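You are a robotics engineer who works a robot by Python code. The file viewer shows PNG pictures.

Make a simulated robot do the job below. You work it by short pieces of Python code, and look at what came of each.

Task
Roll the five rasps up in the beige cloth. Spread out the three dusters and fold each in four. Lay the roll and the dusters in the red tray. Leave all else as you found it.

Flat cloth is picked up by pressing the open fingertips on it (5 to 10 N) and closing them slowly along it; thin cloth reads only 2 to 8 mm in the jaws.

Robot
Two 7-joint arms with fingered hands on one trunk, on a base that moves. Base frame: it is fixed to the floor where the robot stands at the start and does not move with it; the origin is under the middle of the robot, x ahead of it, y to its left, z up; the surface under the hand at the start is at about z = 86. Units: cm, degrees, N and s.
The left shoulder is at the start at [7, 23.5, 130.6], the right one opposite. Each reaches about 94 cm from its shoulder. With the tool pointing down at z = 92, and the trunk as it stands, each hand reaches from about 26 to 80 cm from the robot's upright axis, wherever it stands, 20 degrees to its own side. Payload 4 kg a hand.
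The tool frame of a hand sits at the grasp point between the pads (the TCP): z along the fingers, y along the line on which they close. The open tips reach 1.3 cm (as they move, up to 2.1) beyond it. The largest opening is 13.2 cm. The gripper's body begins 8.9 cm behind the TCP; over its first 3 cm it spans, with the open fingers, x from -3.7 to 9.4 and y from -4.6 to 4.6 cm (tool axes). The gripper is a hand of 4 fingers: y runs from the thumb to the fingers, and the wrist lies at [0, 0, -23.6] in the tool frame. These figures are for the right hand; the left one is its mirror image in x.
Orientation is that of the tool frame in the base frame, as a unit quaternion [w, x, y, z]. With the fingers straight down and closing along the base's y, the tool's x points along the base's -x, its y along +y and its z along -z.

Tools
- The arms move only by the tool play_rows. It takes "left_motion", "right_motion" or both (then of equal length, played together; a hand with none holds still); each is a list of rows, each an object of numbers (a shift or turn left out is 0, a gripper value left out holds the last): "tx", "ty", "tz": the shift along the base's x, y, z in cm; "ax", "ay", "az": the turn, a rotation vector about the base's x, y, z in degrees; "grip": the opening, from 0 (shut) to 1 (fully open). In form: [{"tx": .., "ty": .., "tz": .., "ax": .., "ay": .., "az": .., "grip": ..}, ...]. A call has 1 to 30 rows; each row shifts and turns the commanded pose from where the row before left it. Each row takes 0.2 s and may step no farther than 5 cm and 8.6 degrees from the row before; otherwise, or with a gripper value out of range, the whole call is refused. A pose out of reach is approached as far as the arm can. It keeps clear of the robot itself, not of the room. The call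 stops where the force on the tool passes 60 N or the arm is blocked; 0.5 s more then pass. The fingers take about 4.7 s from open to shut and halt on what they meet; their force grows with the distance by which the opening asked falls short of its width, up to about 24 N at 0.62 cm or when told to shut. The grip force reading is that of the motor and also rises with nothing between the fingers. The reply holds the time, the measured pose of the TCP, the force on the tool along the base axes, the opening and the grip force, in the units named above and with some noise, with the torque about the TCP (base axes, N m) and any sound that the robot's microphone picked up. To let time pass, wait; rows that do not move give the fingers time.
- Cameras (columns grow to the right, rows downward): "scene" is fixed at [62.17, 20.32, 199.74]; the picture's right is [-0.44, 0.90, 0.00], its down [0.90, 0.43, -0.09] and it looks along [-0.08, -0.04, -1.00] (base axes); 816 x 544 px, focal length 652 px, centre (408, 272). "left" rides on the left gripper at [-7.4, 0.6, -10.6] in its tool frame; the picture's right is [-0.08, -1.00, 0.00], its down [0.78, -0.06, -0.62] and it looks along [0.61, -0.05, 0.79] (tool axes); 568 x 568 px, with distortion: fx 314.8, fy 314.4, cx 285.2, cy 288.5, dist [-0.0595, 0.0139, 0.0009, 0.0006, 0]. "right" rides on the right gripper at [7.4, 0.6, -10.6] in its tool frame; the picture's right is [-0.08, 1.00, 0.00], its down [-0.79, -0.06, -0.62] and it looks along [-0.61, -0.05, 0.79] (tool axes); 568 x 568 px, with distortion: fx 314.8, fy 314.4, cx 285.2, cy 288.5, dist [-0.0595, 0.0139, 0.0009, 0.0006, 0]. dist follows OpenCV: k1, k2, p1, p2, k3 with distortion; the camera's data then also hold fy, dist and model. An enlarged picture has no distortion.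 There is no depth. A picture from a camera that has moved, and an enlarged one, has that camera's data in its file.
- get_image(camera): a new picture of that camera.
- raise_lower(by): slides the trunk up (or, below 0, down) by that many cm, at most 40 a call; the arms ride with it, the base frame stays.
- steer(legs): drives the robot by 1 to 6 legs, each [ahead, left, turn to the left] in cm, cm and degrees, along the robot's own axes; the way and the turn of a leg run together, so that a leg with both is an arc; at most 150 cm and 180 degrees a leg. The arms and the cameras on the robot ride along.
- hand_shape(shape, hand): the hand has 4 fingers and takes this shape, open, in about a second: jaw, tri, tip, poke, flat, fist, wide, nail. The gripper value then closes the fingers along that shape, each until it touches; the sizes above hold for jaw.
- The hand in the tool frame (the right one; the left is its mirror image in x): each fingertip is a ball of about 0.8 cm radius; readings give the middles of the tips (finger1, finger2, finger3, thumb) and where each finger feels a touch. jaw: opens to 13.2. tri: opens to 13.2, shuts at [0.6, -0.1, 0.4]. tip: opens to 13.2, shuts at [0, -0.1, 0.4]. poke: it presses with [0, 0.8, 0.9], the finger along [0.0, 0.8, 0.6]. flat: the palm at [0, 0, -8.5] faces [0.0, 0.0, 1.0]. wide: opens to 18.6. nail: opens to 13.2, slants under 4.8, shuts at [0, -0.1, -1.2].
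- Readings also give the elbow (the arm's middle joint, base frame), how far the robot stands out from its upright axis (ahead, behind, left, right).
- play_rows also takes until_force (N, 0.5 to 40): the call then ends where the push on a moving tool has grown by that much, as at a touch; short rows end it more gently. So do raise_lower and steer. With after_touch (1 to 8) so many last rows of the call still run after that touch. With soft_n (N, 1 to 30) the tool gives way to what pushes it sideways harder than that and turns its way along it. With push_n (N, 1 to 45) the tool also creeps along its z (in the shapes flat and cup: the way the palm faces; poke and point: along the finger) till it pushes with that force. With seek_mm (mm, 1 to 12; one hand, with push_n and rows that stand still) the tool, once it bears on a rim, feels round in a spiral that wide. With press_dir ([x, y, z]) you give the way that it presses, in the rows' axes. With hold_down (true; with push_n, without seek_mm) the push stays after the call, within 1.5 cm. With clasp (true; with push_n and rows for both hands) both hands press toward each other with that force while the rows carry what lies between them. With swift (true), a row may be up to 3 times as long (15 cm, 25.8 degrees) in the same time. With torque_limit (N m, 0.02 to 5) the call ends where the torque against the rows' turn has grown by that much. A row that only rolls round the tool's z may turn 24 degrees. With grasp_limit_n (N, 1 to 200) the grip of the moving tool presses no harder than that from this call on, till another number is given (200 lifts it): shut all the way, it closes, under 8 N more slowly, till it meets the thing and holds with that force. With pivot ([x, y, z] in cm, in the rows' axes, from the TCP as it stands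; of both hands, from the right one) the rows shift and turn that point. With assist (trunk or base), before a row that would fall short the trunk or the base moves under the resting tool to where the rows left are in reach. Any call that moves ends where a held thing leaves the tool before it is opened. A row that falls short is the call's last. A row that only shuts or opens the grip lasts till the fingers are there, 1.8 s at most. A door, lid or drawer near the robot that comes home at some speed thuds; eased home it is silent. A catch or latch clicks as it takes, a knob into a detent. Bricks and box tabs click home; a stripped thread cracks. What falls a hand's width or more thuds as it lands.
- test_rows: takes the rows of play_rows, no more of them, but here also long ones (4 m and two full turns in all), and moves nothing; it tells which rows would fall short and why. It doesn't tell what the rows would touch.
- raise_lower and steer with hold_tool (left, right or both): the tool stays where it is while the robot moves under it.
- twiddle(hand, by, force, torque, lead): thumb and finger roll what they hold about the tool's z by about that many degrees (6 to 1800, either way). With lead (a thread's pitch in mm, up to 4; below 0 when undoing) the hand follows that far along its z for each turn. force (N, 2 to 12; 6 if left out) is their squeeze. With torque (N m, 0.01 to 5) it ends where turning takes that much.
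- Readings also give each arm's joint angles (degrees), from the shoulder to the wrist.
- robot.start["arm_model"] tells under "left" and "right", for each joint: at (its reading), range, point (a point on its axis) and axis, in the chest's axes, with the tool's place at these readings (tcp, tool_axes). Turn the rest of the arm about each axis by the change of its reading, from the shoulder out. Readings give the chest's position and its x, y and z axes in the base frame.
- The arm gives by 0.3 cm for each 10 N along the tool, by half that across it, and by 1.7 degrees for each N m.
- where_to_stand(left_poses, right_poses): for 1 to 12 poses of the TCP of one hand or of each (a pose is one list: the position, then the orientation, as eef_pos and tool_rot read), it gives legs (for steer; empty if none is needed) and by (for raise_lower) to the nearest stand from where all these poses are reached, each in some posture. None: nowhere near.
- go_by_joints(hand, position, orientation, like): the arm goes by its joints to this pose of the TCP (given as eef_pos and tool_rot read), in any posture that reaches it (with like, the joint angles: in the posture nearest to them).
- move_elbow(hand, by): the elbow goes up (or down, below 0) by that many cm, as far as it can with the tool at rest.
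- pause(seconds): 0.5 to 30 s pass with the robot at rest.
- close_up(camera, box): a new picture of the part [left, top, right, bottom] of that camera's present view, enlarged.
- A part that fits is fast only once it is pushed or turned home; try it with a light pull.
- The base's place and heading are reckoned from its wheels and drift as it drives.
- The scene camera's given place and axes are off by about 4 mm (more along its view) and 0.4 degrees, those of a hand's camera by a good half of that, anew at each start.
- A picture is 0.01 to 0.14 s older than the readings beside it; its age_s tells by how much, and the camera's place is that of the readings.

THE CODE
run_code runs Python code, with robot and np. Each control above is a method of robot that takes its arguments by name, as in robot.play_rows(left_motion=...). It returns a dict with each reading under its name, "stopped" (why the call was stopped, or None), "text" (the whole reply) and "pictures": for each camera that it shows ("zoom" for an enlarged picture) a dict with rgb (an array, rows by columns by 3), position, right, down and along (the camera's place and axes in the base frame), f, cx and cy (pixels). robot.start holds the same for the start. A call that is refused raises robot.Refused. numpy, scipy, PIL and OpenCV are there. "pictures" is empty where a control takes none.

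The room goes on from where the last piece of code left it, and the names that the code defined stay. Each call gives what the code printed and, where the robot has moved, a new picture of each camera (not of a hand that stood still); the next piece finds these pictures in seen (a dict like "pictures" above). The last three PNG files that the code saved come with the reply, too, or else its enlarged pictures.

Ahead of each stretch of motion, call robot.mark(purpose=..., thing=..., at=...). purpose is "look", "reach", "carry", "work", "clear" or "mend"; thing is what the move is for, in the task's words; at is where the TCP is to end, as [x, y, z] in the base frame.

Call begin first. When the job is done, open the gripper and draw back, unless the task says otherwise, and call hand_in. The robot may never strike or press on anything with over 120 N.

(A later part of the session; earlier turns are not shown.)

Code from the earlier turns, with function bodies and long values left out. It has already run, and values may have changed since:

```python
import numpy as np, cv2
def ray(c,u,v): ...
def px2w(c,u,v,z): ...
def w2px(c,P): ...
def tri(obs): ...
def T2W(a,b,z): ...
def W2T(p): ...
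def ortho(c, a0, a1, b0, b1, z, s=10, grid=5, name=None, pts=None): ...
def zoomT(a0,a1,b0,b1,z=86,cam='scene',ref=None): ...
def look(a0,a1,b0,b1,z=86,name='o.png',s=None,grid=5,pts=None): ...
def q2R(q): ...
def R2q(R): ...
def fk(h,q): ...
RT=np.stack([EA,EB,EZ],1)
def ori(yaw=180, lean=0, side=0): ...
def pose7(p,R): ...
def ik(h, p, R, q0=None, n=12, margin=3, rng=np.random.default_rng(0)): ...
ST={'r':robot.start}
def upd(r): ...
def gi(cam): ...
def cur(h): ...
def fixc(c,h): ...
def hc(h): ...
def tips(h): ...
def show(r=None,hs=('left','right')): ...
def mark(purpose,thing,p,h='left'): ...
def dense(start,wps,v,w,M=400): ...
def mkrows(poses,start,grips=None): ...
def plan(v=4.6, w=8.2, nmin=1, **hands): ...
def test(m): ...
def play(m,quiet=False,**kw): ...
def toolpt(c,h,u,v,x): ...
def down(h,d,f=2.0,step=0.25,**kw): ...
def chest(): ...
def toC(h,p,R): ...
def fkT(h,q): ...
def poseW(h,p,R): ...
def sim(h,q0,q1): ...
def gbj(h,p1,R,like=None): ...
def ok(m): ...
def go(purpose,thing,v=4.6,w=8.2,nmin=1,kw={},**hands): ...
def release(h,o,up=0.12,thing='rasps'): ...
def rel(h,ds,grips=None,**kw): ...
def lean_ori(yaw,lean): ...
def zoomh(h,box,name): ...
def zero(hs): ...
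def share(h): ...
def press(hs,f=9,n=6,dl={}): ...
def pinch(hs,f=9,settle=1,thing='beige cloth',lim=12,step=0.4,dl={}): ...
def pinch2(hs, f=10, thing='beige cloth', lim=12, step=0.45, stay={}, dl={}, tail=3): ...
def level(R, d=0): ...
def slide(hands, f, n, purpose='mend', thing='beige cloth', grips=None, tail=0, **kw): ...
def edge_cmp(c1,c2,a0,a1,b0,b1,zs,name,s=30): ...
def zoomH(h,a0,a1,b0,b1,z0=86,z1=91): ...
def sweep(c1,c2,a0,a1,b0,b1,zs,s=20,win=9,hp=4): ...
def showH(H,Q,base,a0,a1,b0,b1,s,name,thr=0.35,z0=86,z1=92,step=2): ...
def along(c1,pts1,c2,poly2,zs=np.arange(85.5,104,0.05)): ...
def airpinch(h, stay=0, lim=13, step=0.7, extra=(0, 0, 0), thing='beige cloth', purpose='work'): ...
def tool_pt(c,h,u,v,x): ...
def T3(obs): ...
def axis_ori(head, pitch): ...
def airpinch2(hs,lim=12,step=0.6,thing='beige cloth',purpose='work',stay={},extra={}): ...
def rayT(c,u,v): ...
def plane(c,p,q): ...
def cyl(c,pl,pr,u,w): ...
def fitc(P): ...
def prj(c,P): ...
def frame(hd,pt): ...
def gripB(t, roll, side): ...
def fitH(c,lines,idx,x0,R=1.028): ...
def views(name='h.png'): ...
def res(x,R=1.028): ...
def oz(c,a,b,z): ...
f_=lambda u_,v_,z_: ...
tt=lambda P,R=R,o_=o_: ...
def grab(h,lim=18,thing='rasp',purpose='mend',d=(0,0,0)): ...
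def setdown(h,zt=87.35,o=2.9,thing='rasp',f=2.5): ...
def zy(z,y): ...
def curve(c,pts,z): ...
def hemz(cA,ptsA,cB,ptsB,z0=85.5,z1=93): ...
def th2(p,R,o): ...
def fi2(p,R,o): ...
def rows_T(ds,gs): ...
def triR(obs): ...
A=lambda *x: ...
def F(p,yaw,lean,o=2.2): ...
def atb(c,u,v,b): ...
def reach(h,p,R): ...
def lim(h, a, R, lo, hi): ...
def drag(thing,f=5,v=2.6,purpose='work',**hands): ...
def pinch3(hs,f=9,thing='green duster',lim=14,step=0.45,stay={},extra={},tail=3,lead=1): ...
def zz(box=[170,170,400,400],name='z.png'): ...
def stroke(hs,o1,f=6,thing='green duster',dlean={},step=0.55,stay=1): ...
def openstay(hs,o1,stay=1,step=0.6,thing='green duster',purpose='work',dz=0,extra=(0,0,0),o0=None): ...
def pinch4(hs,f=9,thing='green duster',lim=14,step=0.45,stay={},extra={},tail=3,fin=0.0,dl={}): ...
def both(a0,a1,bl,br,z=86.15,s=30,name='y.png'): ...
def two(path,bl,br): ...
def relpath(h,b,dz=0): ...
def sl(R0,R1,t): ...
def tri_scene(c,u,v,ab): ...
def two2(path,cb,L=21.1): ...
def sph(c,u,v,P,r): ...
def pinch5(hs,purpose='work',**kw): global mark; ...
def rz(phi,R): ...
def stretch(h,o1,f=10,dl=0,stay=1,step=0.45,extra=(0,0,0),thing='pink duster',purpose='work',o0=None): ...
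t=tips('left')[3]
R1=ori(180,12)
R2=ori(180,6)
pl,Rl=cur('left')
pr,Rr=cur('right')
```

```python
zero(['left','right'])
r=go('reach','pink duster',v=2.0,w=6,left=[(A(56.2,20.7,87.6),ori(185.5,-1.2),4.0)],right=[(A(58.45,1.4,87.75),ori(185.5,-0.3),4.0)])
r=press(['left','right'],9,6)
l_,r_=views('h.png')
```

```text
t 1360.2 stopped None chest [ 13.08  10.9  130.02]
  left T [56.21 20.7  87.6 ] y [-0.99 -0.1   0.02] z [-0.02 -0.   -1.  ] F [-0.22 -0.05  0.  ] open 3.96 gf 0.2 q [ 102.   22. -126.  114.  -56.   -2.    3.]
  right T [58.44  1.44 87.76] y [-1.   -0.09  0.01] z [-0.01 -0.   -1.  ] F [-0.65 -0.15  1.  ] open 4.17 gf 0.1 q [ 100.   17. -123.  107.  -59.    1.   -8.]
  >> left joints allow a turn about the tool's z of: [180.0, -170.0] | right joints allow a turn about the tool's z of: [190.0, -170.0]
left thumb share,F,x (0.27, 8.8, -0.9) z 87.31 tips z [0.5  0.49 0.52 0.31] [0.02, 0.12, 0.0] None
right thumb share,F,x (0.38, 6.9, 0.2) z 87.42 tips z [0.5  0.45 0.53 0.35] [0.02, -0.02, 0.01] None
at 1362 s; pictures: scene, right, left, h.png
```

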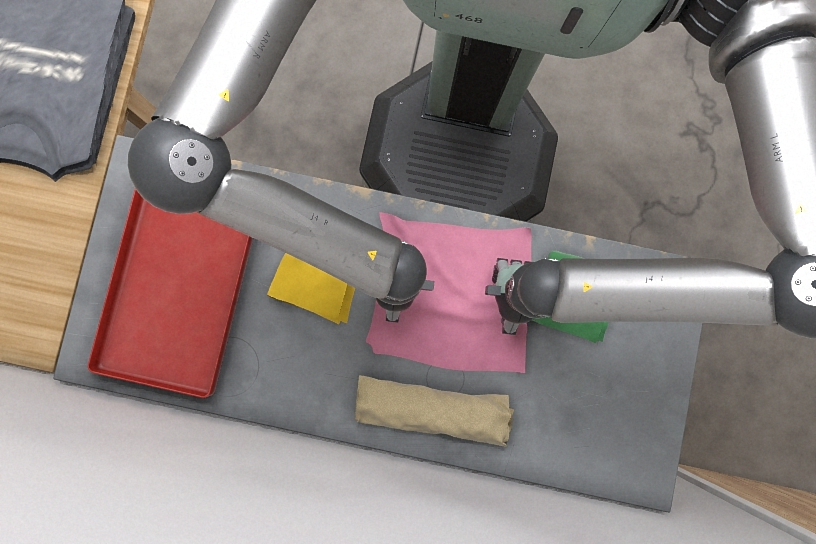

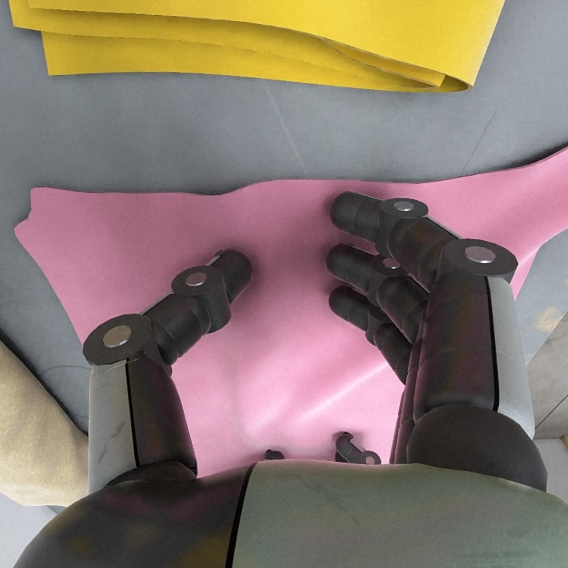

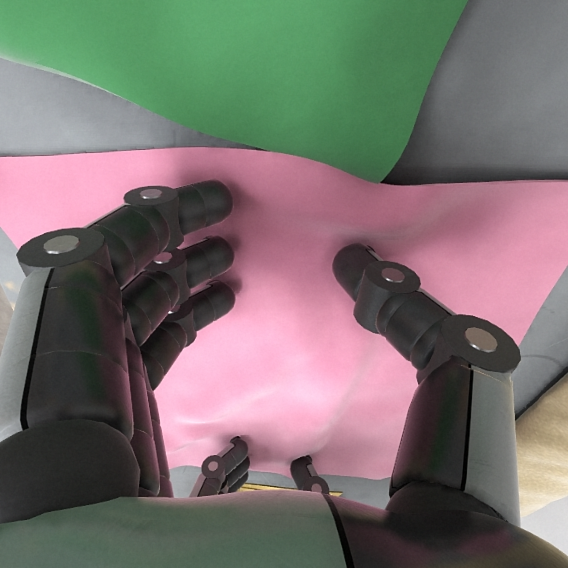

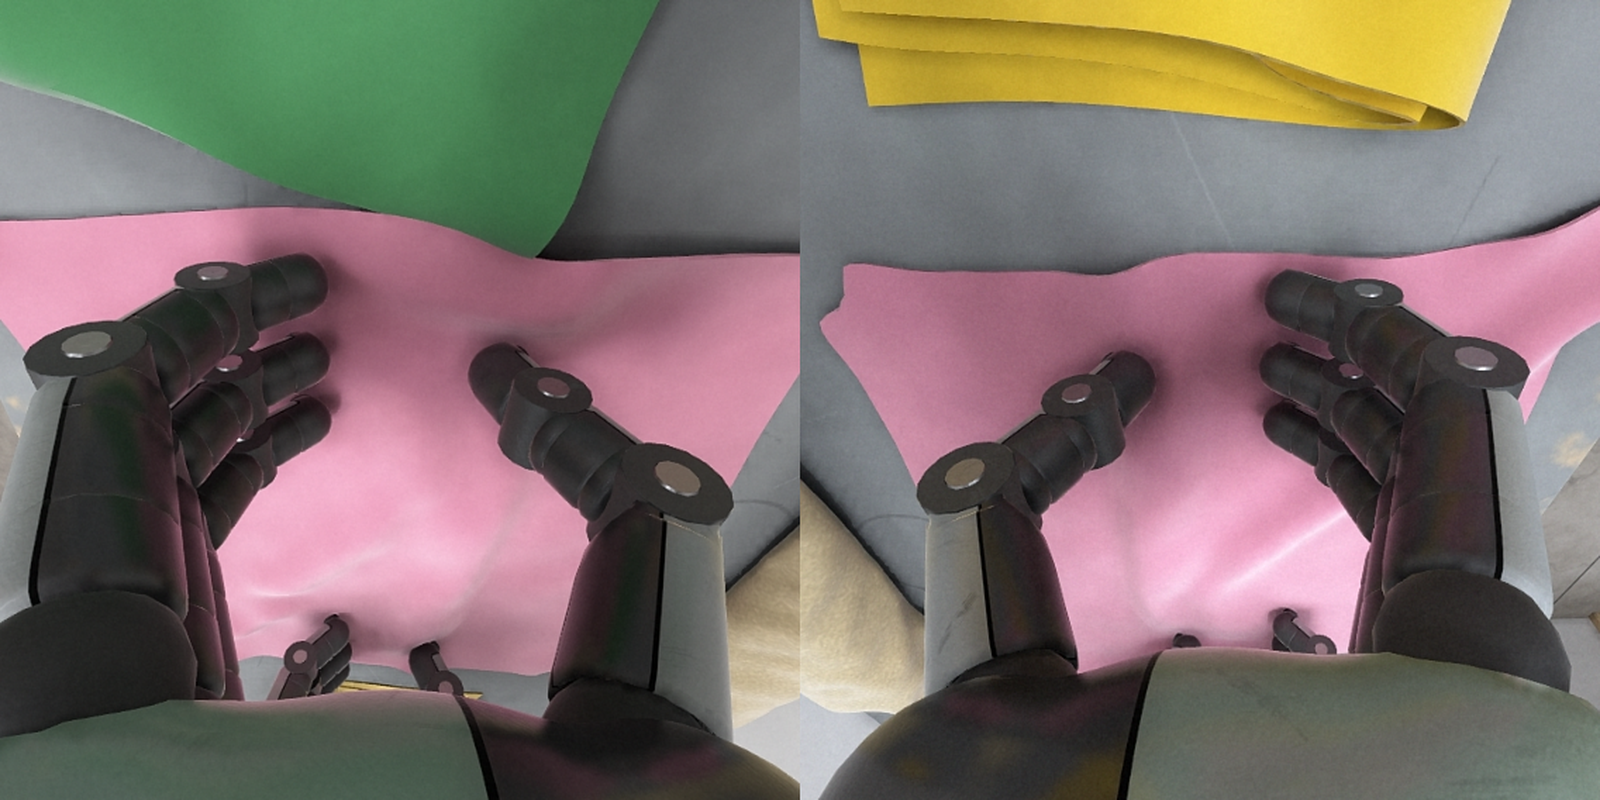

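```python
r=pinch4(['left','right'],f=9,thing='pink duster',lim=12,stay={'left':-1,'right':-1},dl={'left':0.5,'right':0.35})
l_,r_=views('h.png')
c,_=look(40,80,-15,35,name='o.png')
```

```text
t 1364.7 stopped None chest [ 13.02  10.96 130.02]
  left T [54.43 20.48 87.09] y [-0.99 -0.1   0.03] z [-0.03 -0.   -1.  ] F [0.65 0.56 9.5 ] open 1.16 gf 11.7 q [ 100.   22. -126.  116.  -57.   -3.    5.]
  right T [56.94  1.37 87.28] y [-1.   -0.09  0.01] z [-0.01 -0.   -1.  ] F [0.56 0.17 7.6 ] open 0.9 gf 11.9 q [  99.   18. -123.  109.  -59.   -1.   -6.]
  >> left_mean force: [0.38, 0.45, 10.26] | right_mean force: [1.33, 0.31, 9.19] | left joints allow a turn about the tool's z of: [180.0, -170.0] | right joints allow a turn about the tool's z of: [180.0, -170.0]
left [[-2.22, 0.89, 0.35], [0.04, 0.9, 0.33], [2.32, 0.84, 0.29], [-0.02, -0.65, -0.07]]
right [[2.33, 0.76, 0.29], [-0.01, 0.9, 0.27], [-2.29, 0.75, 0.26], [0.04, -0.71, 0.01]]
at 1365 s; pictures: scene, right, left, h.png, o.png
```

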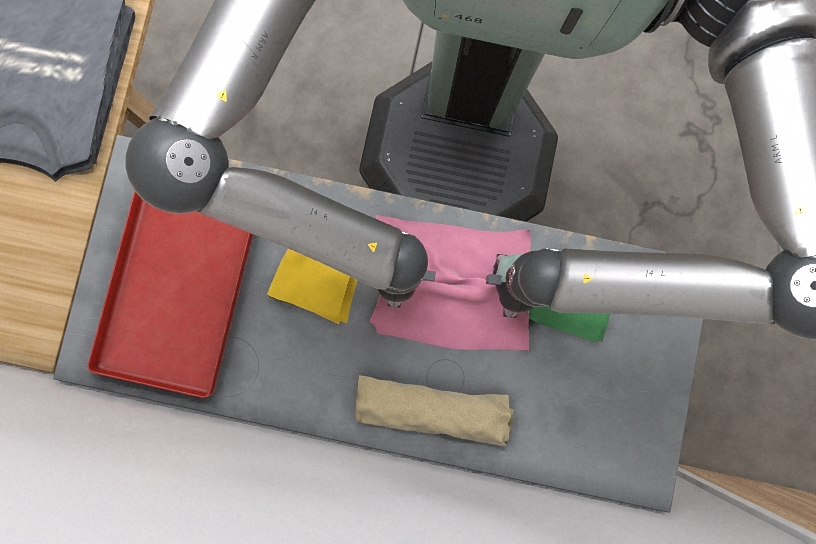

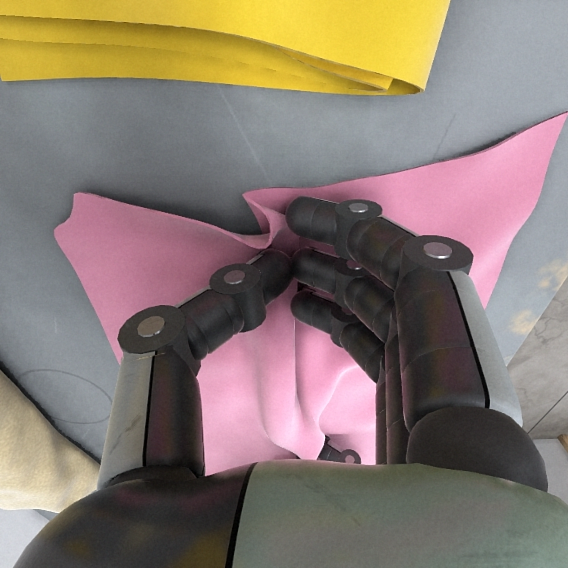

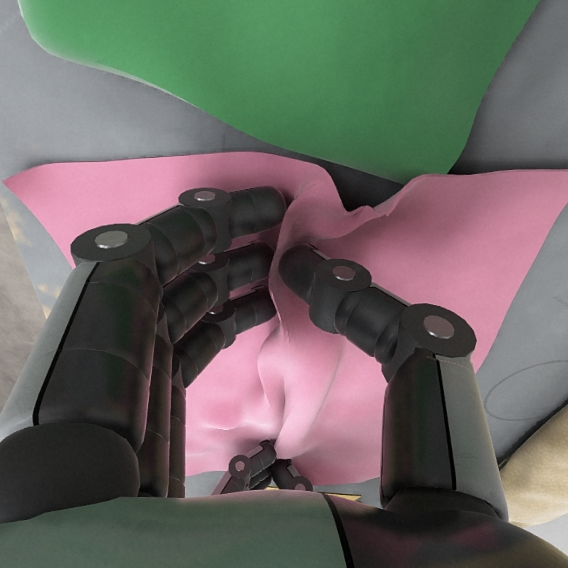

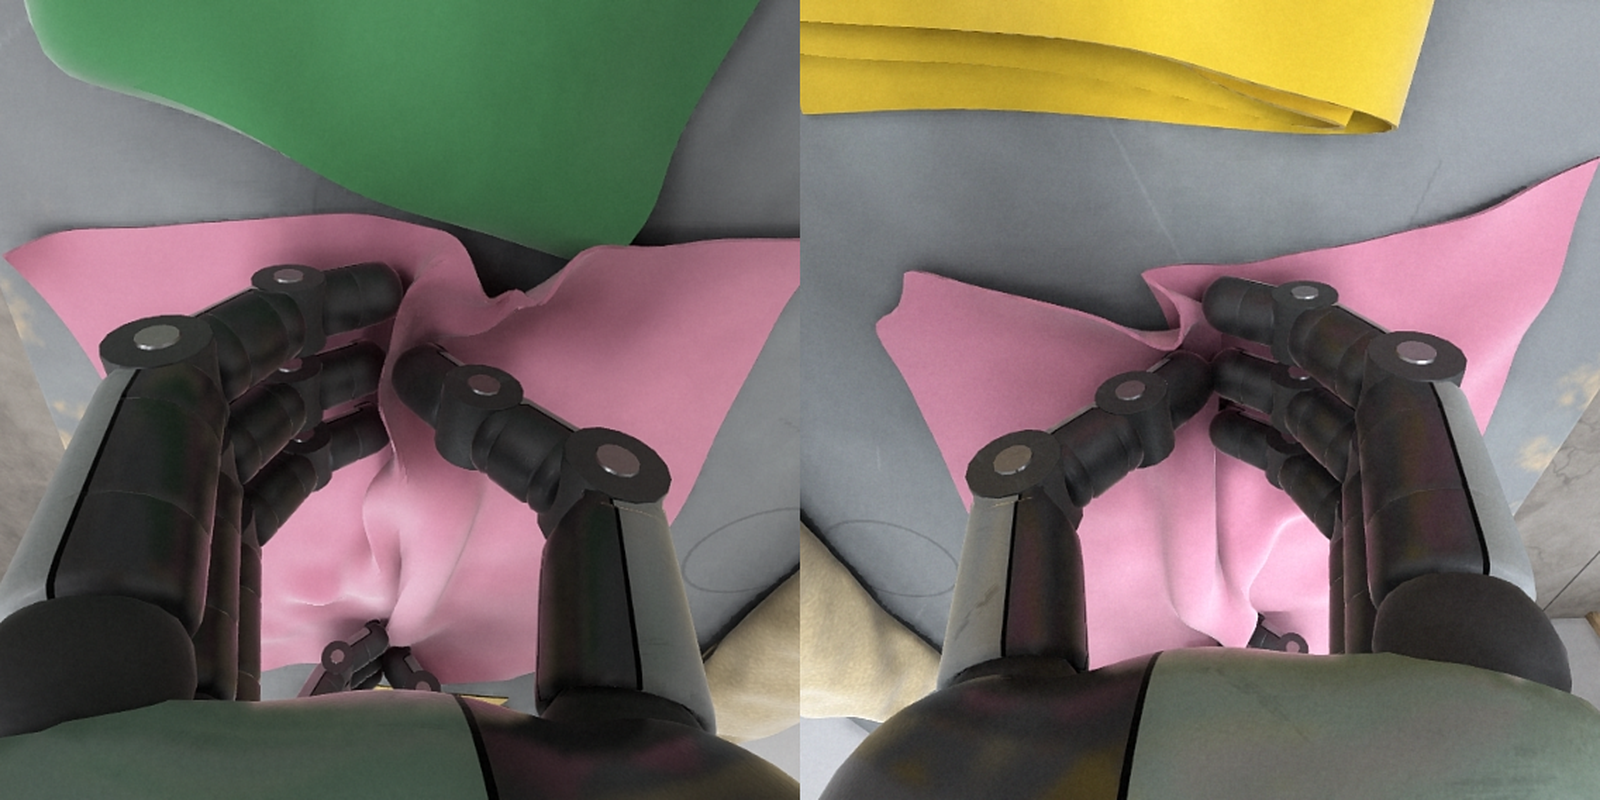

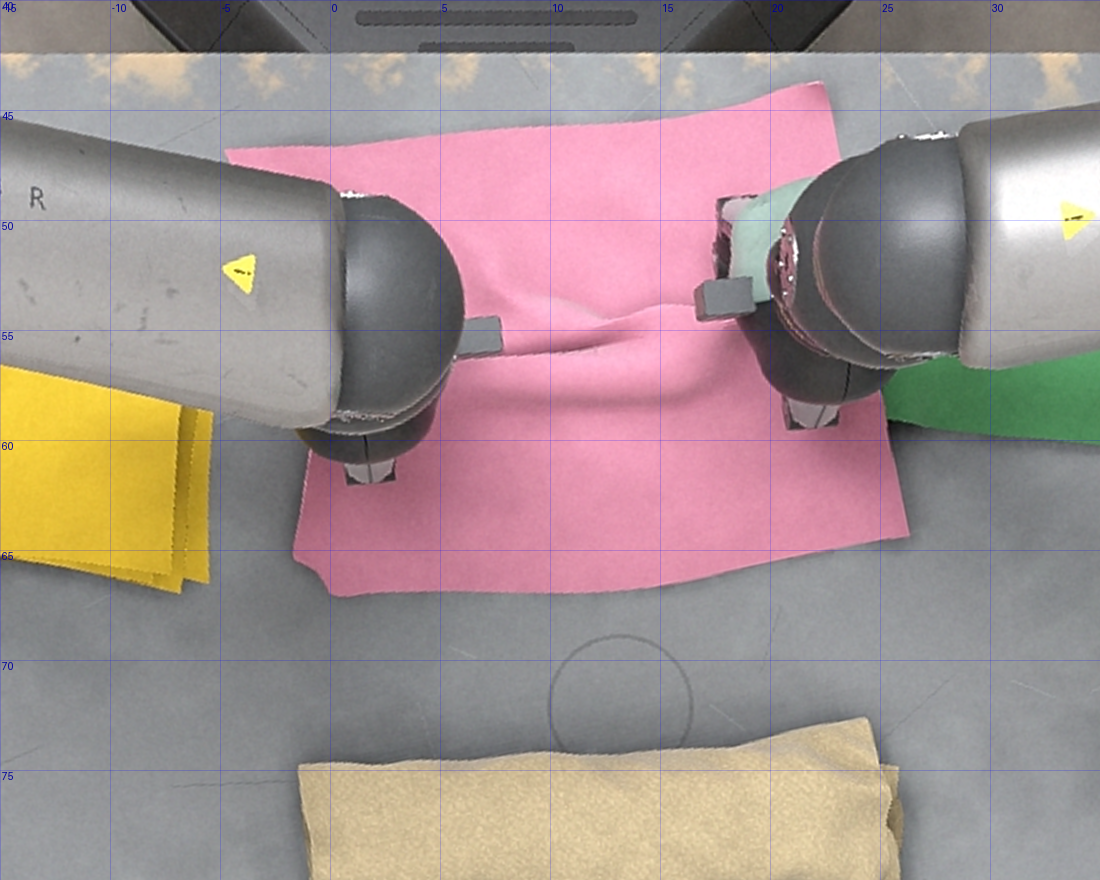

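```python
pl,_=cur('left');pr,_=cur('right');L=np.linalg.norm((pl-pr)[:2]);print(L,(pl+pr)/2)
W1=two2([(55.8,90.5,187,0)],10.7,L);W2=two2([(58,96,184.5,5)],10.0,L+0.1);W3=two2([(62,100.2,181.5,10),(66.5,101,180,14)],9.2,L+0.2)
W={h:W1[h]+W2[h]+W3[h] for h in W1}
r=go('work','pink duster',v=2.4,w=6,**W)
l_,r_=views('h.png')
c,_=look(45,85,-15,35,name='o.png')
```

```text
19.273846120982878 [55.69 10.92 87.19]
t 1366.0 stopped stopped in row 4 (right hand): the held thing left the tool; the commanded pose is now the measured one chest [ 13.1   10.91 130.01]
  left T [54.99 20.2  91.58] y [-0.99 -0.12 -0.02] z [ 0.02 -0.   -1.  ] F [-0.07  0.12 -0.1 ] open 0.53 gf 12.4 q [ 106.   23. -123.  121.  -60.   -2.   10.]
  right T [57.19  0.9  91.45] y [-0.99 -0.12 -0.01] z [ 0.01  0.   -1.  ] F [-0.36 -0.63  1.2 ] open 0.0 gf 8.6 q [ 104.   20. -120.  114.  -62.    2.   -6.]
  >> left joints allow a turn about the tool's z of: [190.0, -160.0] | right joints allow a turn about the tool's z of: [180.0, -170.0] | stopped in row 4 (right hand): the held thing left the tool; the commanded pose is now the measured one
at 1366 s; pictures: scene, right, left, h.png, o.png
```

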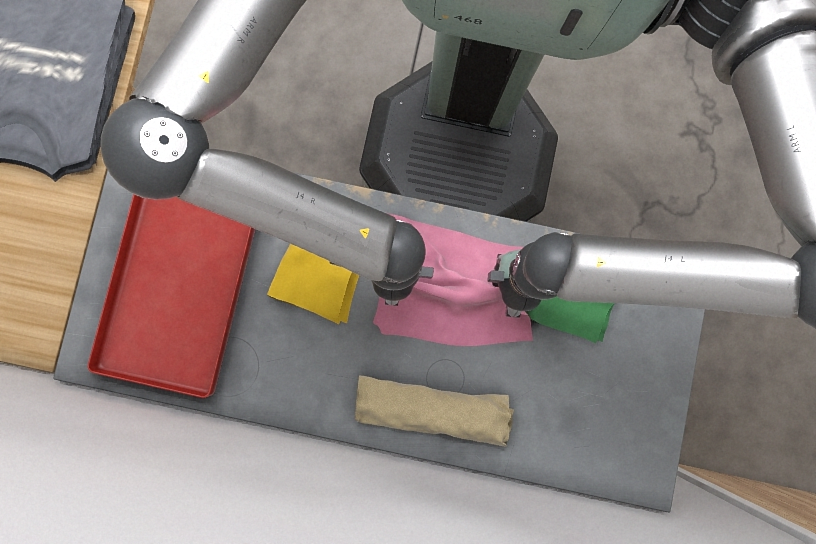

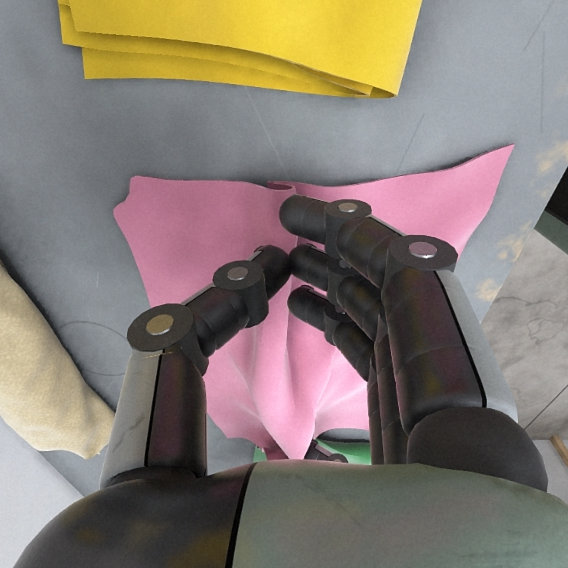

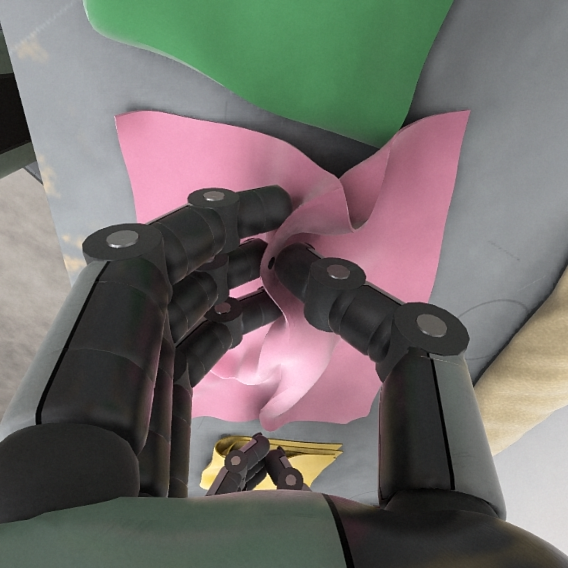

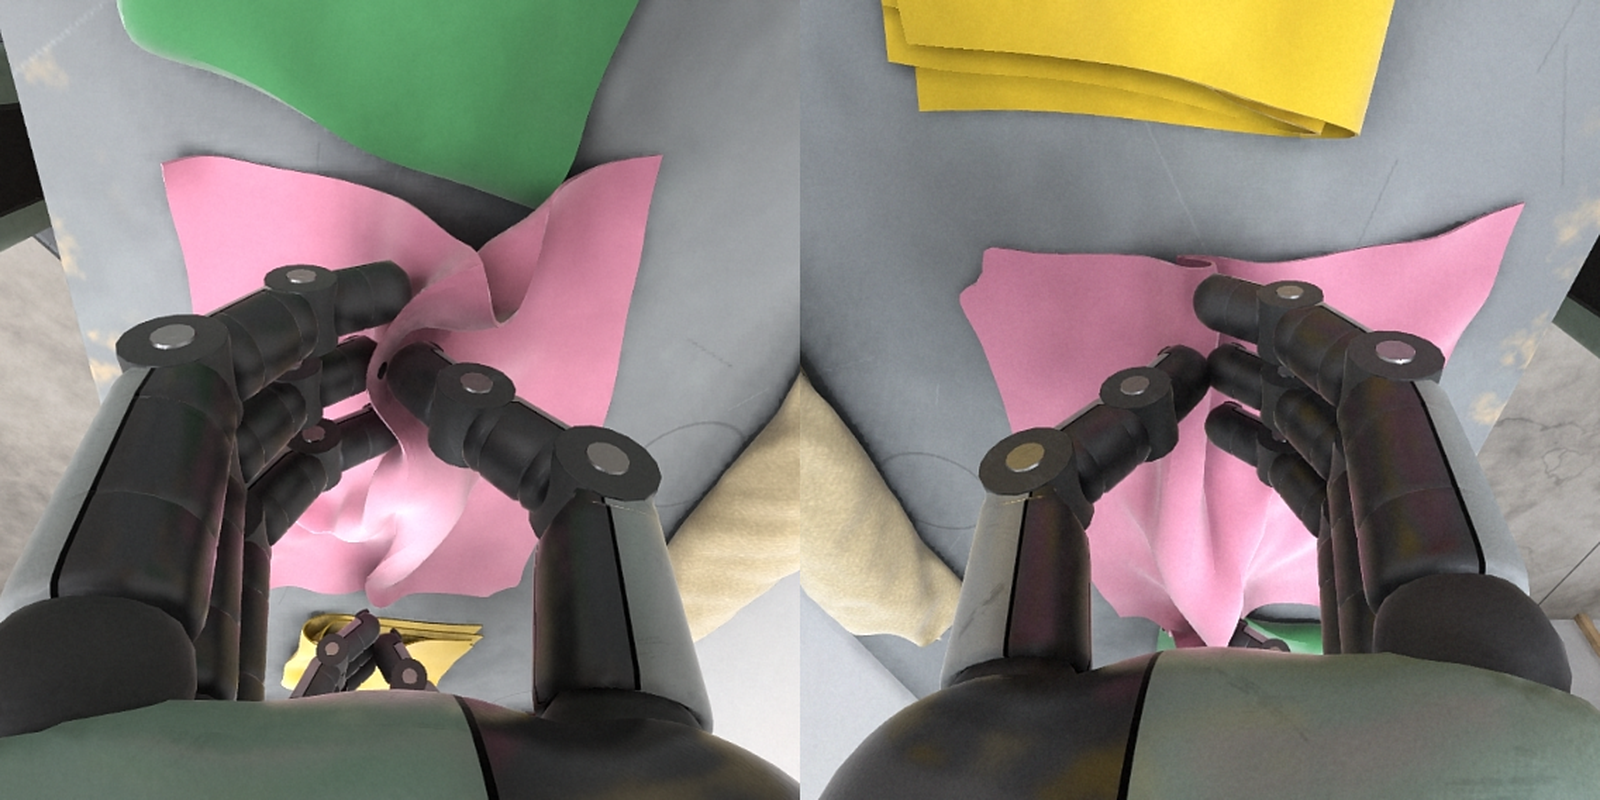

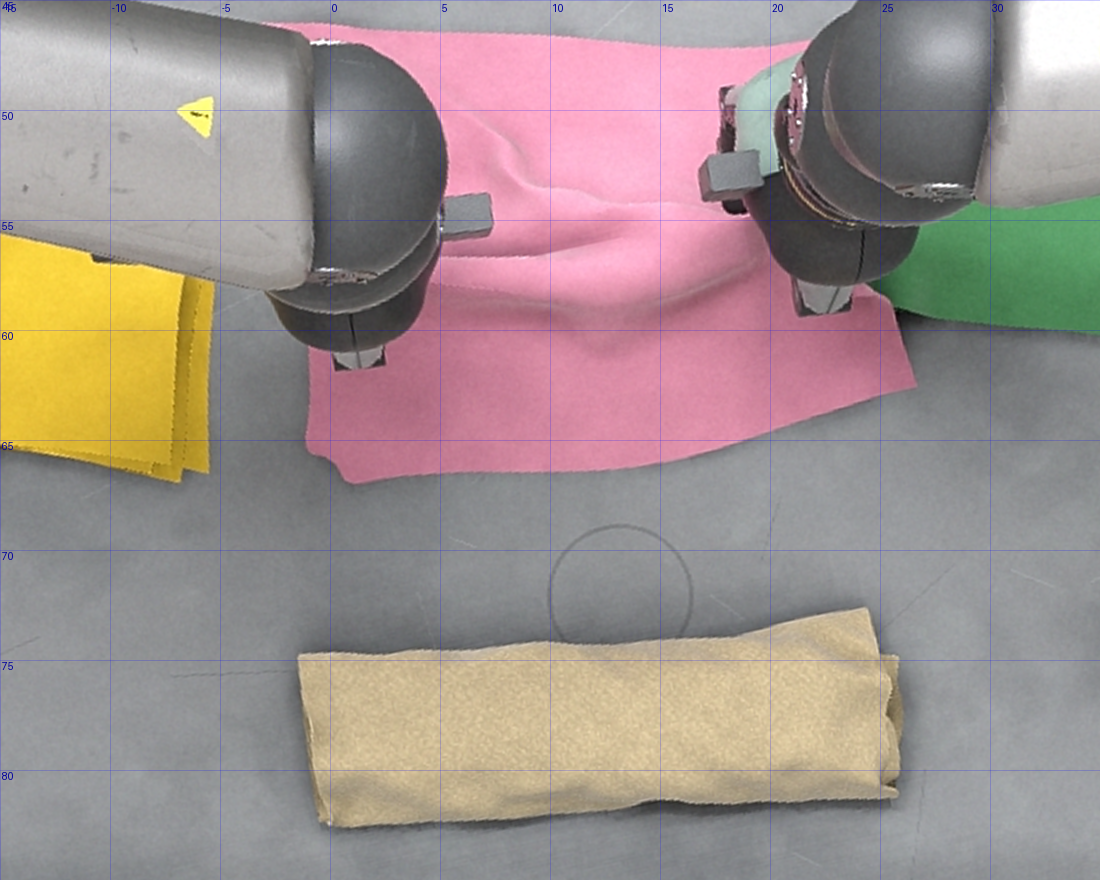

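```python
z=zoomh('right',[220,130,380,290],'z1.png')
zl=zoomh('left',[200,340,340,480],'z2.png')
both(42,72,(10,30),(-8,12),s=26)
```

```text
at 1366 s; pictures: z1.png, z2.png, y.png
```

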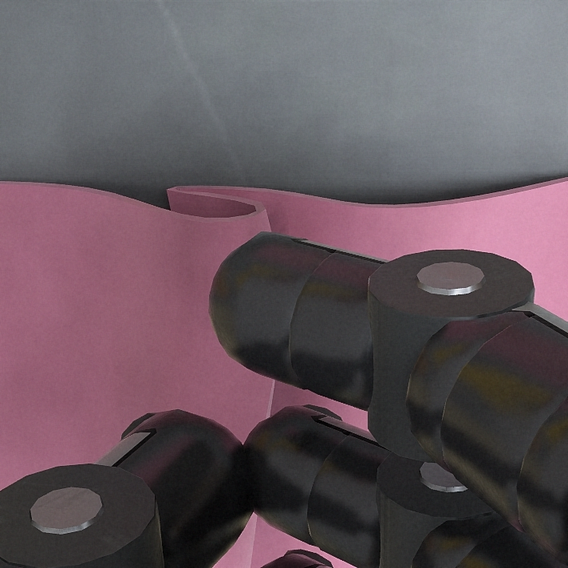

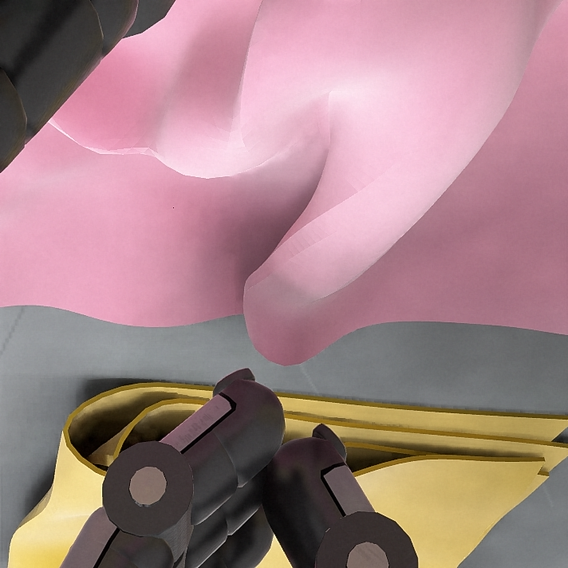

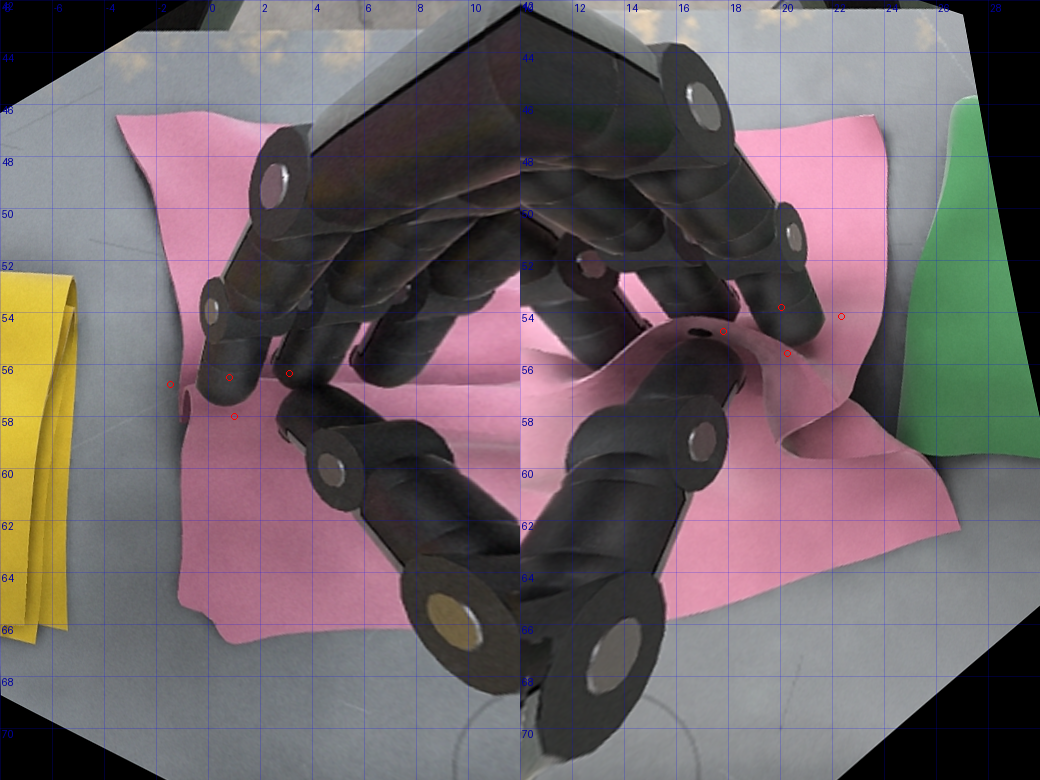

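```python
R=ori(184,-0.3)
r=go('mend','pink duster',v=1.6,w=6,nmin=4,right=[(A(57.3,1.5,90.0),R,2.4),(A(57.45,1.7,87.8),R,2.4)])
zero(['right'])
r=press(['right'],9,6)
print(tips('right'))
z=zoomh('right',[190,150,390,350],'z1.png')
```

```text
t 1367.4 stopped None chest [ 13.11  10.93 130.02]
  right T [57.45  1.68 87.8 ] y [-1.   -0.07  0.01] z [-0.01 -0.   -1.  ] F [-0.39  0.09  0.9 ] open 2.48 gf 0.0 q [  99.   18. -122.  109.  -60.   -0.   -5.]
  >> right joints allow a turn about the tool's z of: [180.0, -170.0]
right thumb share,F,x (1.41, 7.8, -0.9) z 87.48 tips z [0.55 0.45 0.52 0.32] [0.14, -0.34, -0.01] None
[[55.65 -0.74 86.93]
 [55.45  1.49 87.03]
 [55.39  3.77 86.95]
 [59.59  1.8  87.16]]
at 1369 s; pictures: scene, right, z1.png
```

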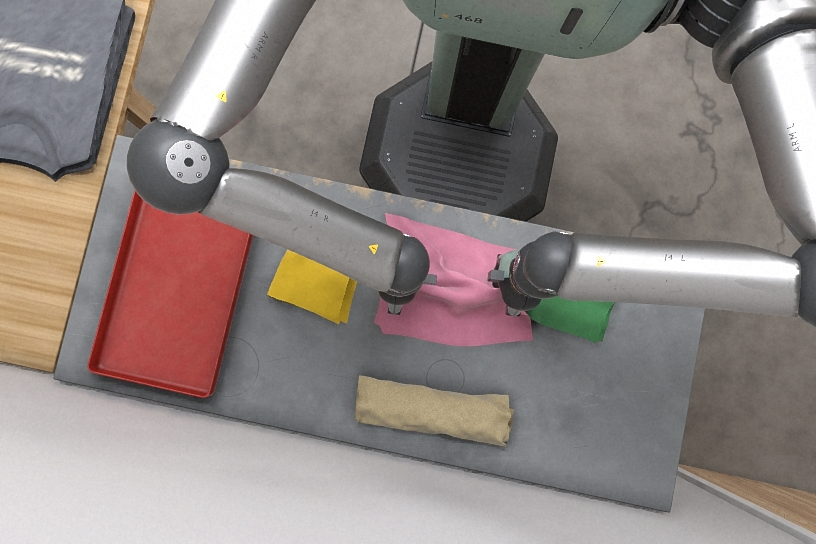

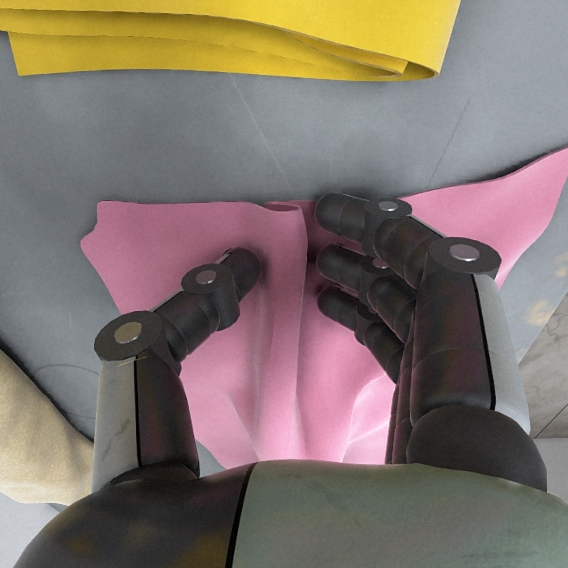

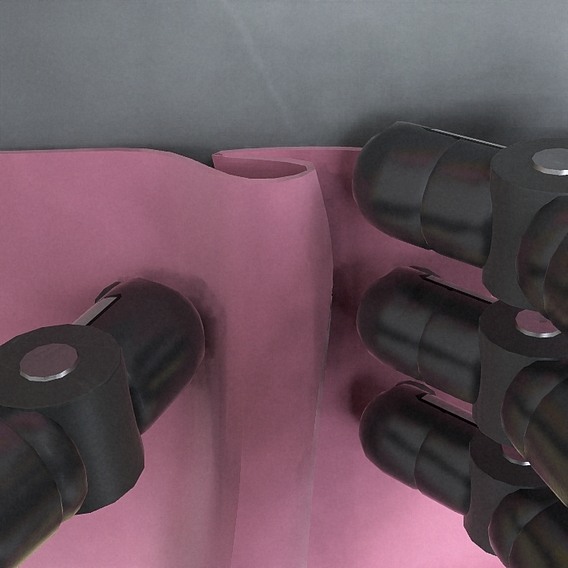

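```python
r=stretch('right',5.4,f=9,dl=-1.3,stay=0,purpose='mend',o0=2.4)
z=zoomh('right',[170,140,410,380],'z1.png')
c,_=look(42,75,-10,30,name='o.png')
```

```text
t 1372.0 stopped None chest [ 12.98  10.95 130.02]
  right T [57.28  1.78 87.5 ] y [-1.   -0.07 -0.01] z [ 0.01  0.   -1.  ] F [-2.54 -0.31  8.9 ] open 5.25 gf 0.0 q [  99.   18. -122.  109.  -60.   -2.   -5.]
  >> left_mean force: [-0.26, 0.06, -0.15] | right_mean force: [0.89, -0.06, 9.08] | right joints allow a turn about the tool's z of: [180.0, -170.0]
(0.07, 8.0, -0.1) [[53.76 -0.78 87.03]
 [53.65  1.55 87.04]
 [53.36  3.8  86.93]
 [60.53  2.   87.17]]
at 1372 s; pictures: scene, right, z1.png, o.png
```

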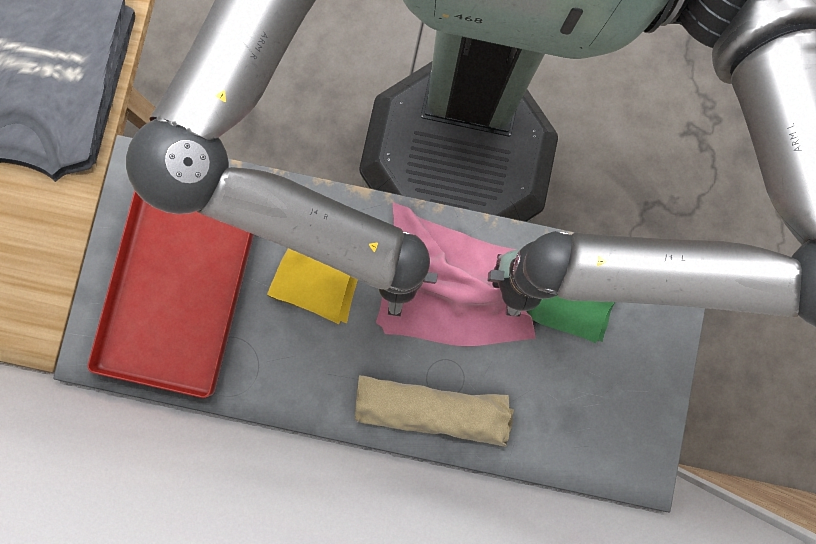

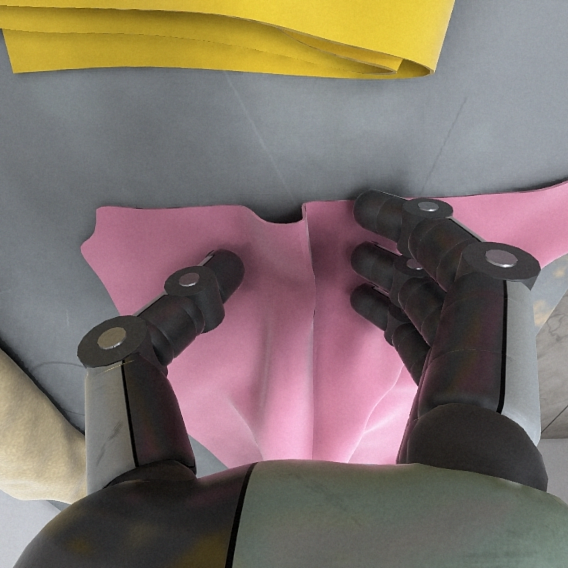

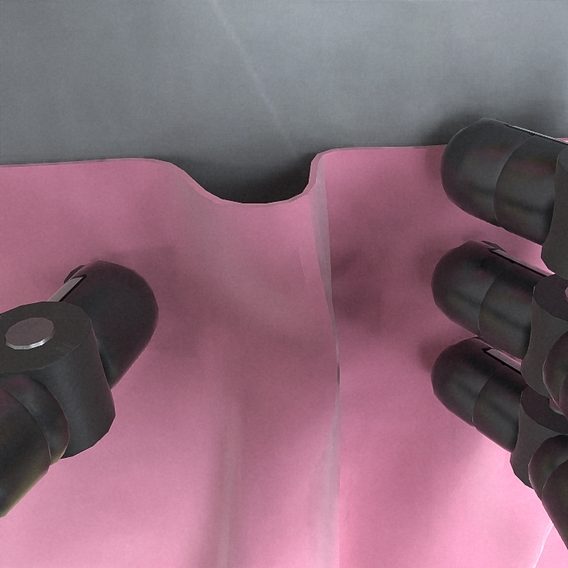

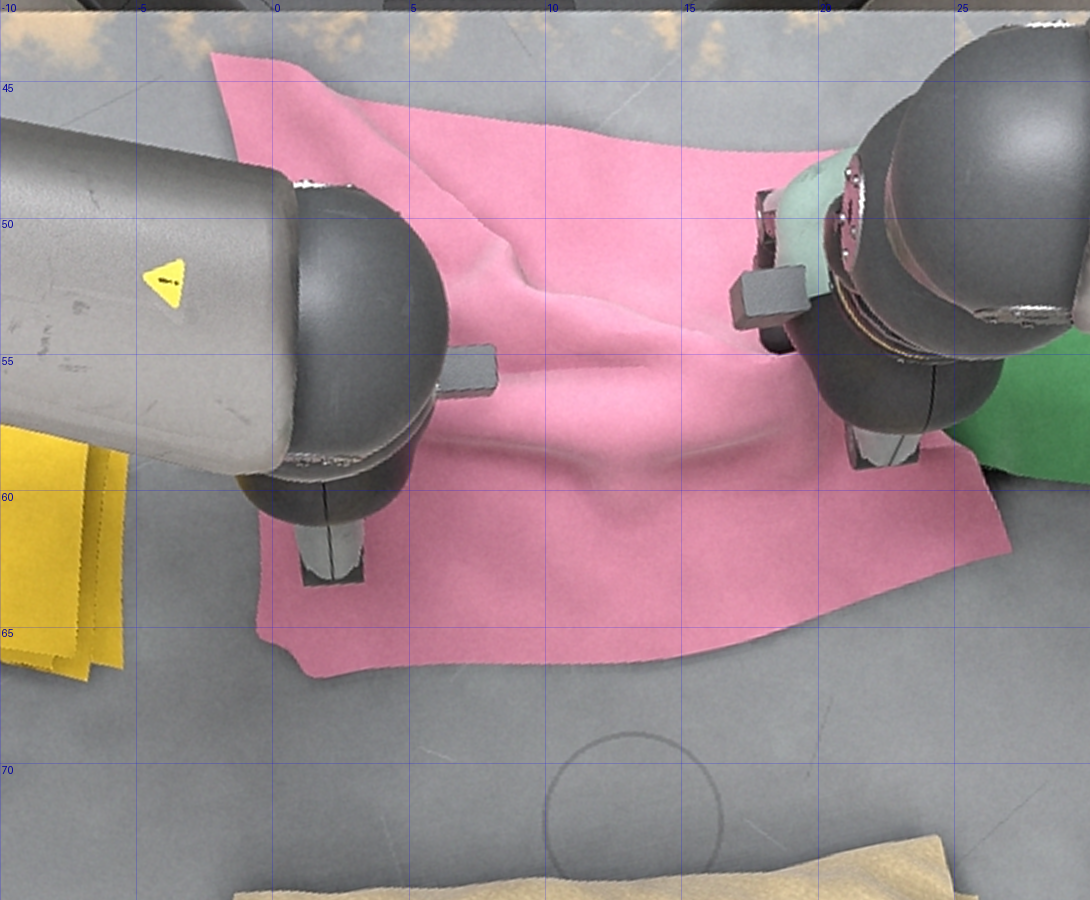

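```python
R=ori(184,-0.3)
r=go('mend','pink duster',v=1.2,w=6,nmin=4,right=[(A(57.1,1.9,88.5),R,4.0),(A(55.9,2.5,88.4),R,4.0),(A(55.9,2.5,87.8),R,4.0)])
zero(['right'])
r=press(['right'],9,6)
print(tips('right'))
z=zoomh('right',[170,140,410,380],'z1.png')
r_=hc('right');ortho(r_,42,70,-6,12,86.15,s=30,grid=2,name='z.png',pts=[t[:2] for t in tips('right')])
```

```text
t 1373.6 stopped None chest [ 13.09  10.95 130.03]
  right T [56.05  2.47 87.52] y [-1.   -0.06 -0.01] z [ 0.01  0.   -1.  ] F [-0.39  0.51  1.4 ] open 4.01 gf 0.1 q [  98.   17. -121.  111.  -60.   -3.   -2.]
  >> right joints allow a turn about the tool's z of: [180.0, -180.0]
right thumb share,F,x (0.26, 8.0, -1.1) z 87.47 tips z [0.52 0.5  0.58 0.32] [-0.02, 0.08, 0.03] None
[[53.36  0.   86.94]
 [53.28  2.32 86.97]
 [53.14  4.63 86.89]
 [58.9   2.7  87.15]]
at 1375 s; pictures: scene, right, z1.png, z.png
```

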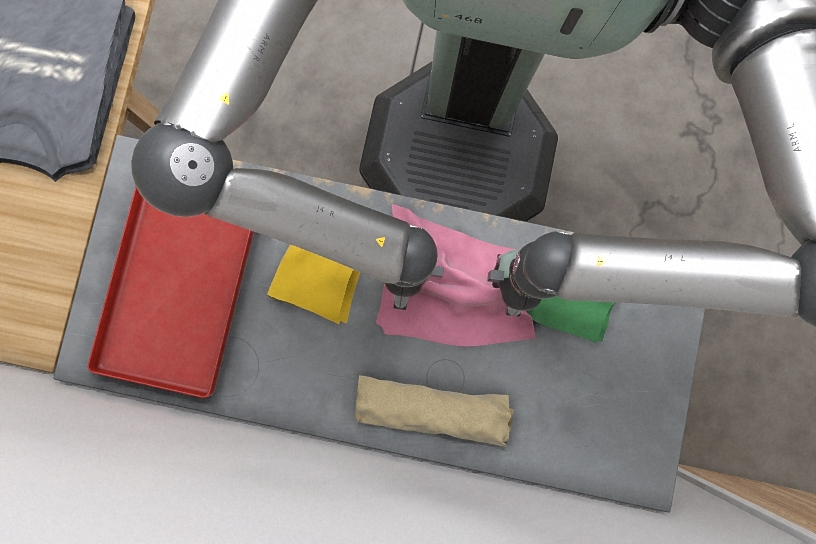

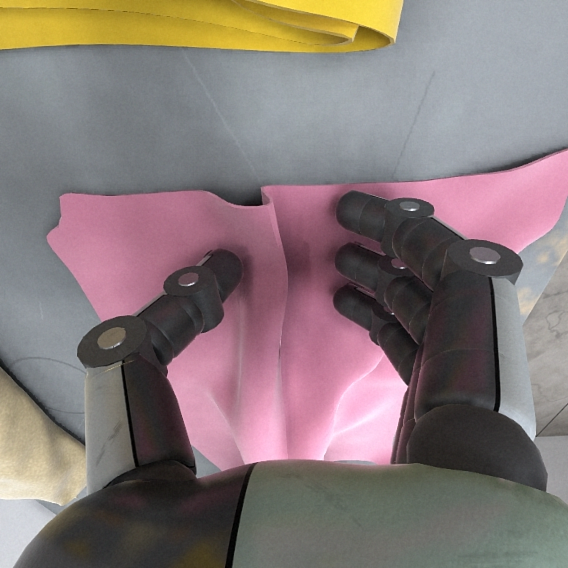

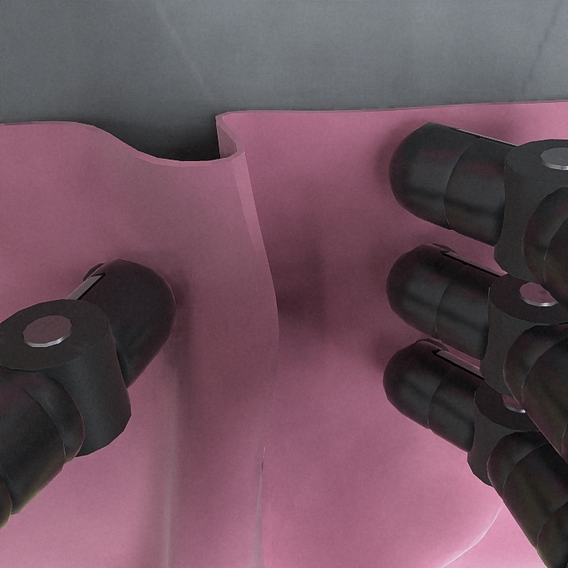

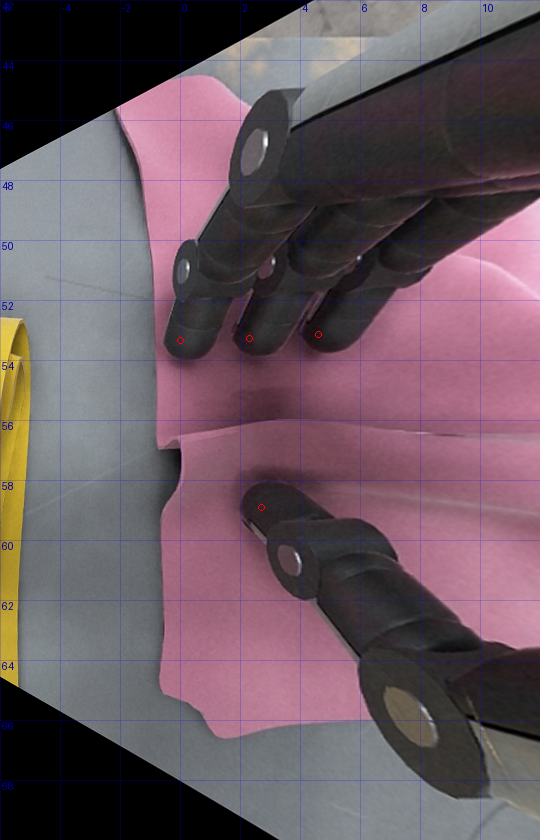

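```python
r=pinch5(['right'],purpose='mend',f=8,thing='pink duster',lim=12,stay={'right':1},dl={'right':0.3})
z=zoomh('right',[190,150,390,350],'z1.png');zl=zoomh('left',[200,340,340,480],'z2.png')
```

```text
t 1377.9 stopped None chest [ 12.99  10.97 130.02]
  right T [57.87  2.59 87.42] y [-1.   -0.06  0.  ] z [-0.  0. -1.] F [-2.72  0.25  8.  ] open 1.43 gf 11.9 q [  98.   17. -121.  107.  -60.   -0.   -5.]
  >> left_mean force: [-0.09, -0.27, -0.44] | right_mean force: [-2.7, -0.34, 8.19] | right joints allow a turn about the tool's z of: [180.0, -170.0]
right [[2.38, 1.1, 0.34], [0.02, 1.95, 0.49], [-2.28, 1.02, 0.29], [-0.03, -1.03, 0.08]]
at 1378 s; pictures: scene, right, z1.png, z2.png
```

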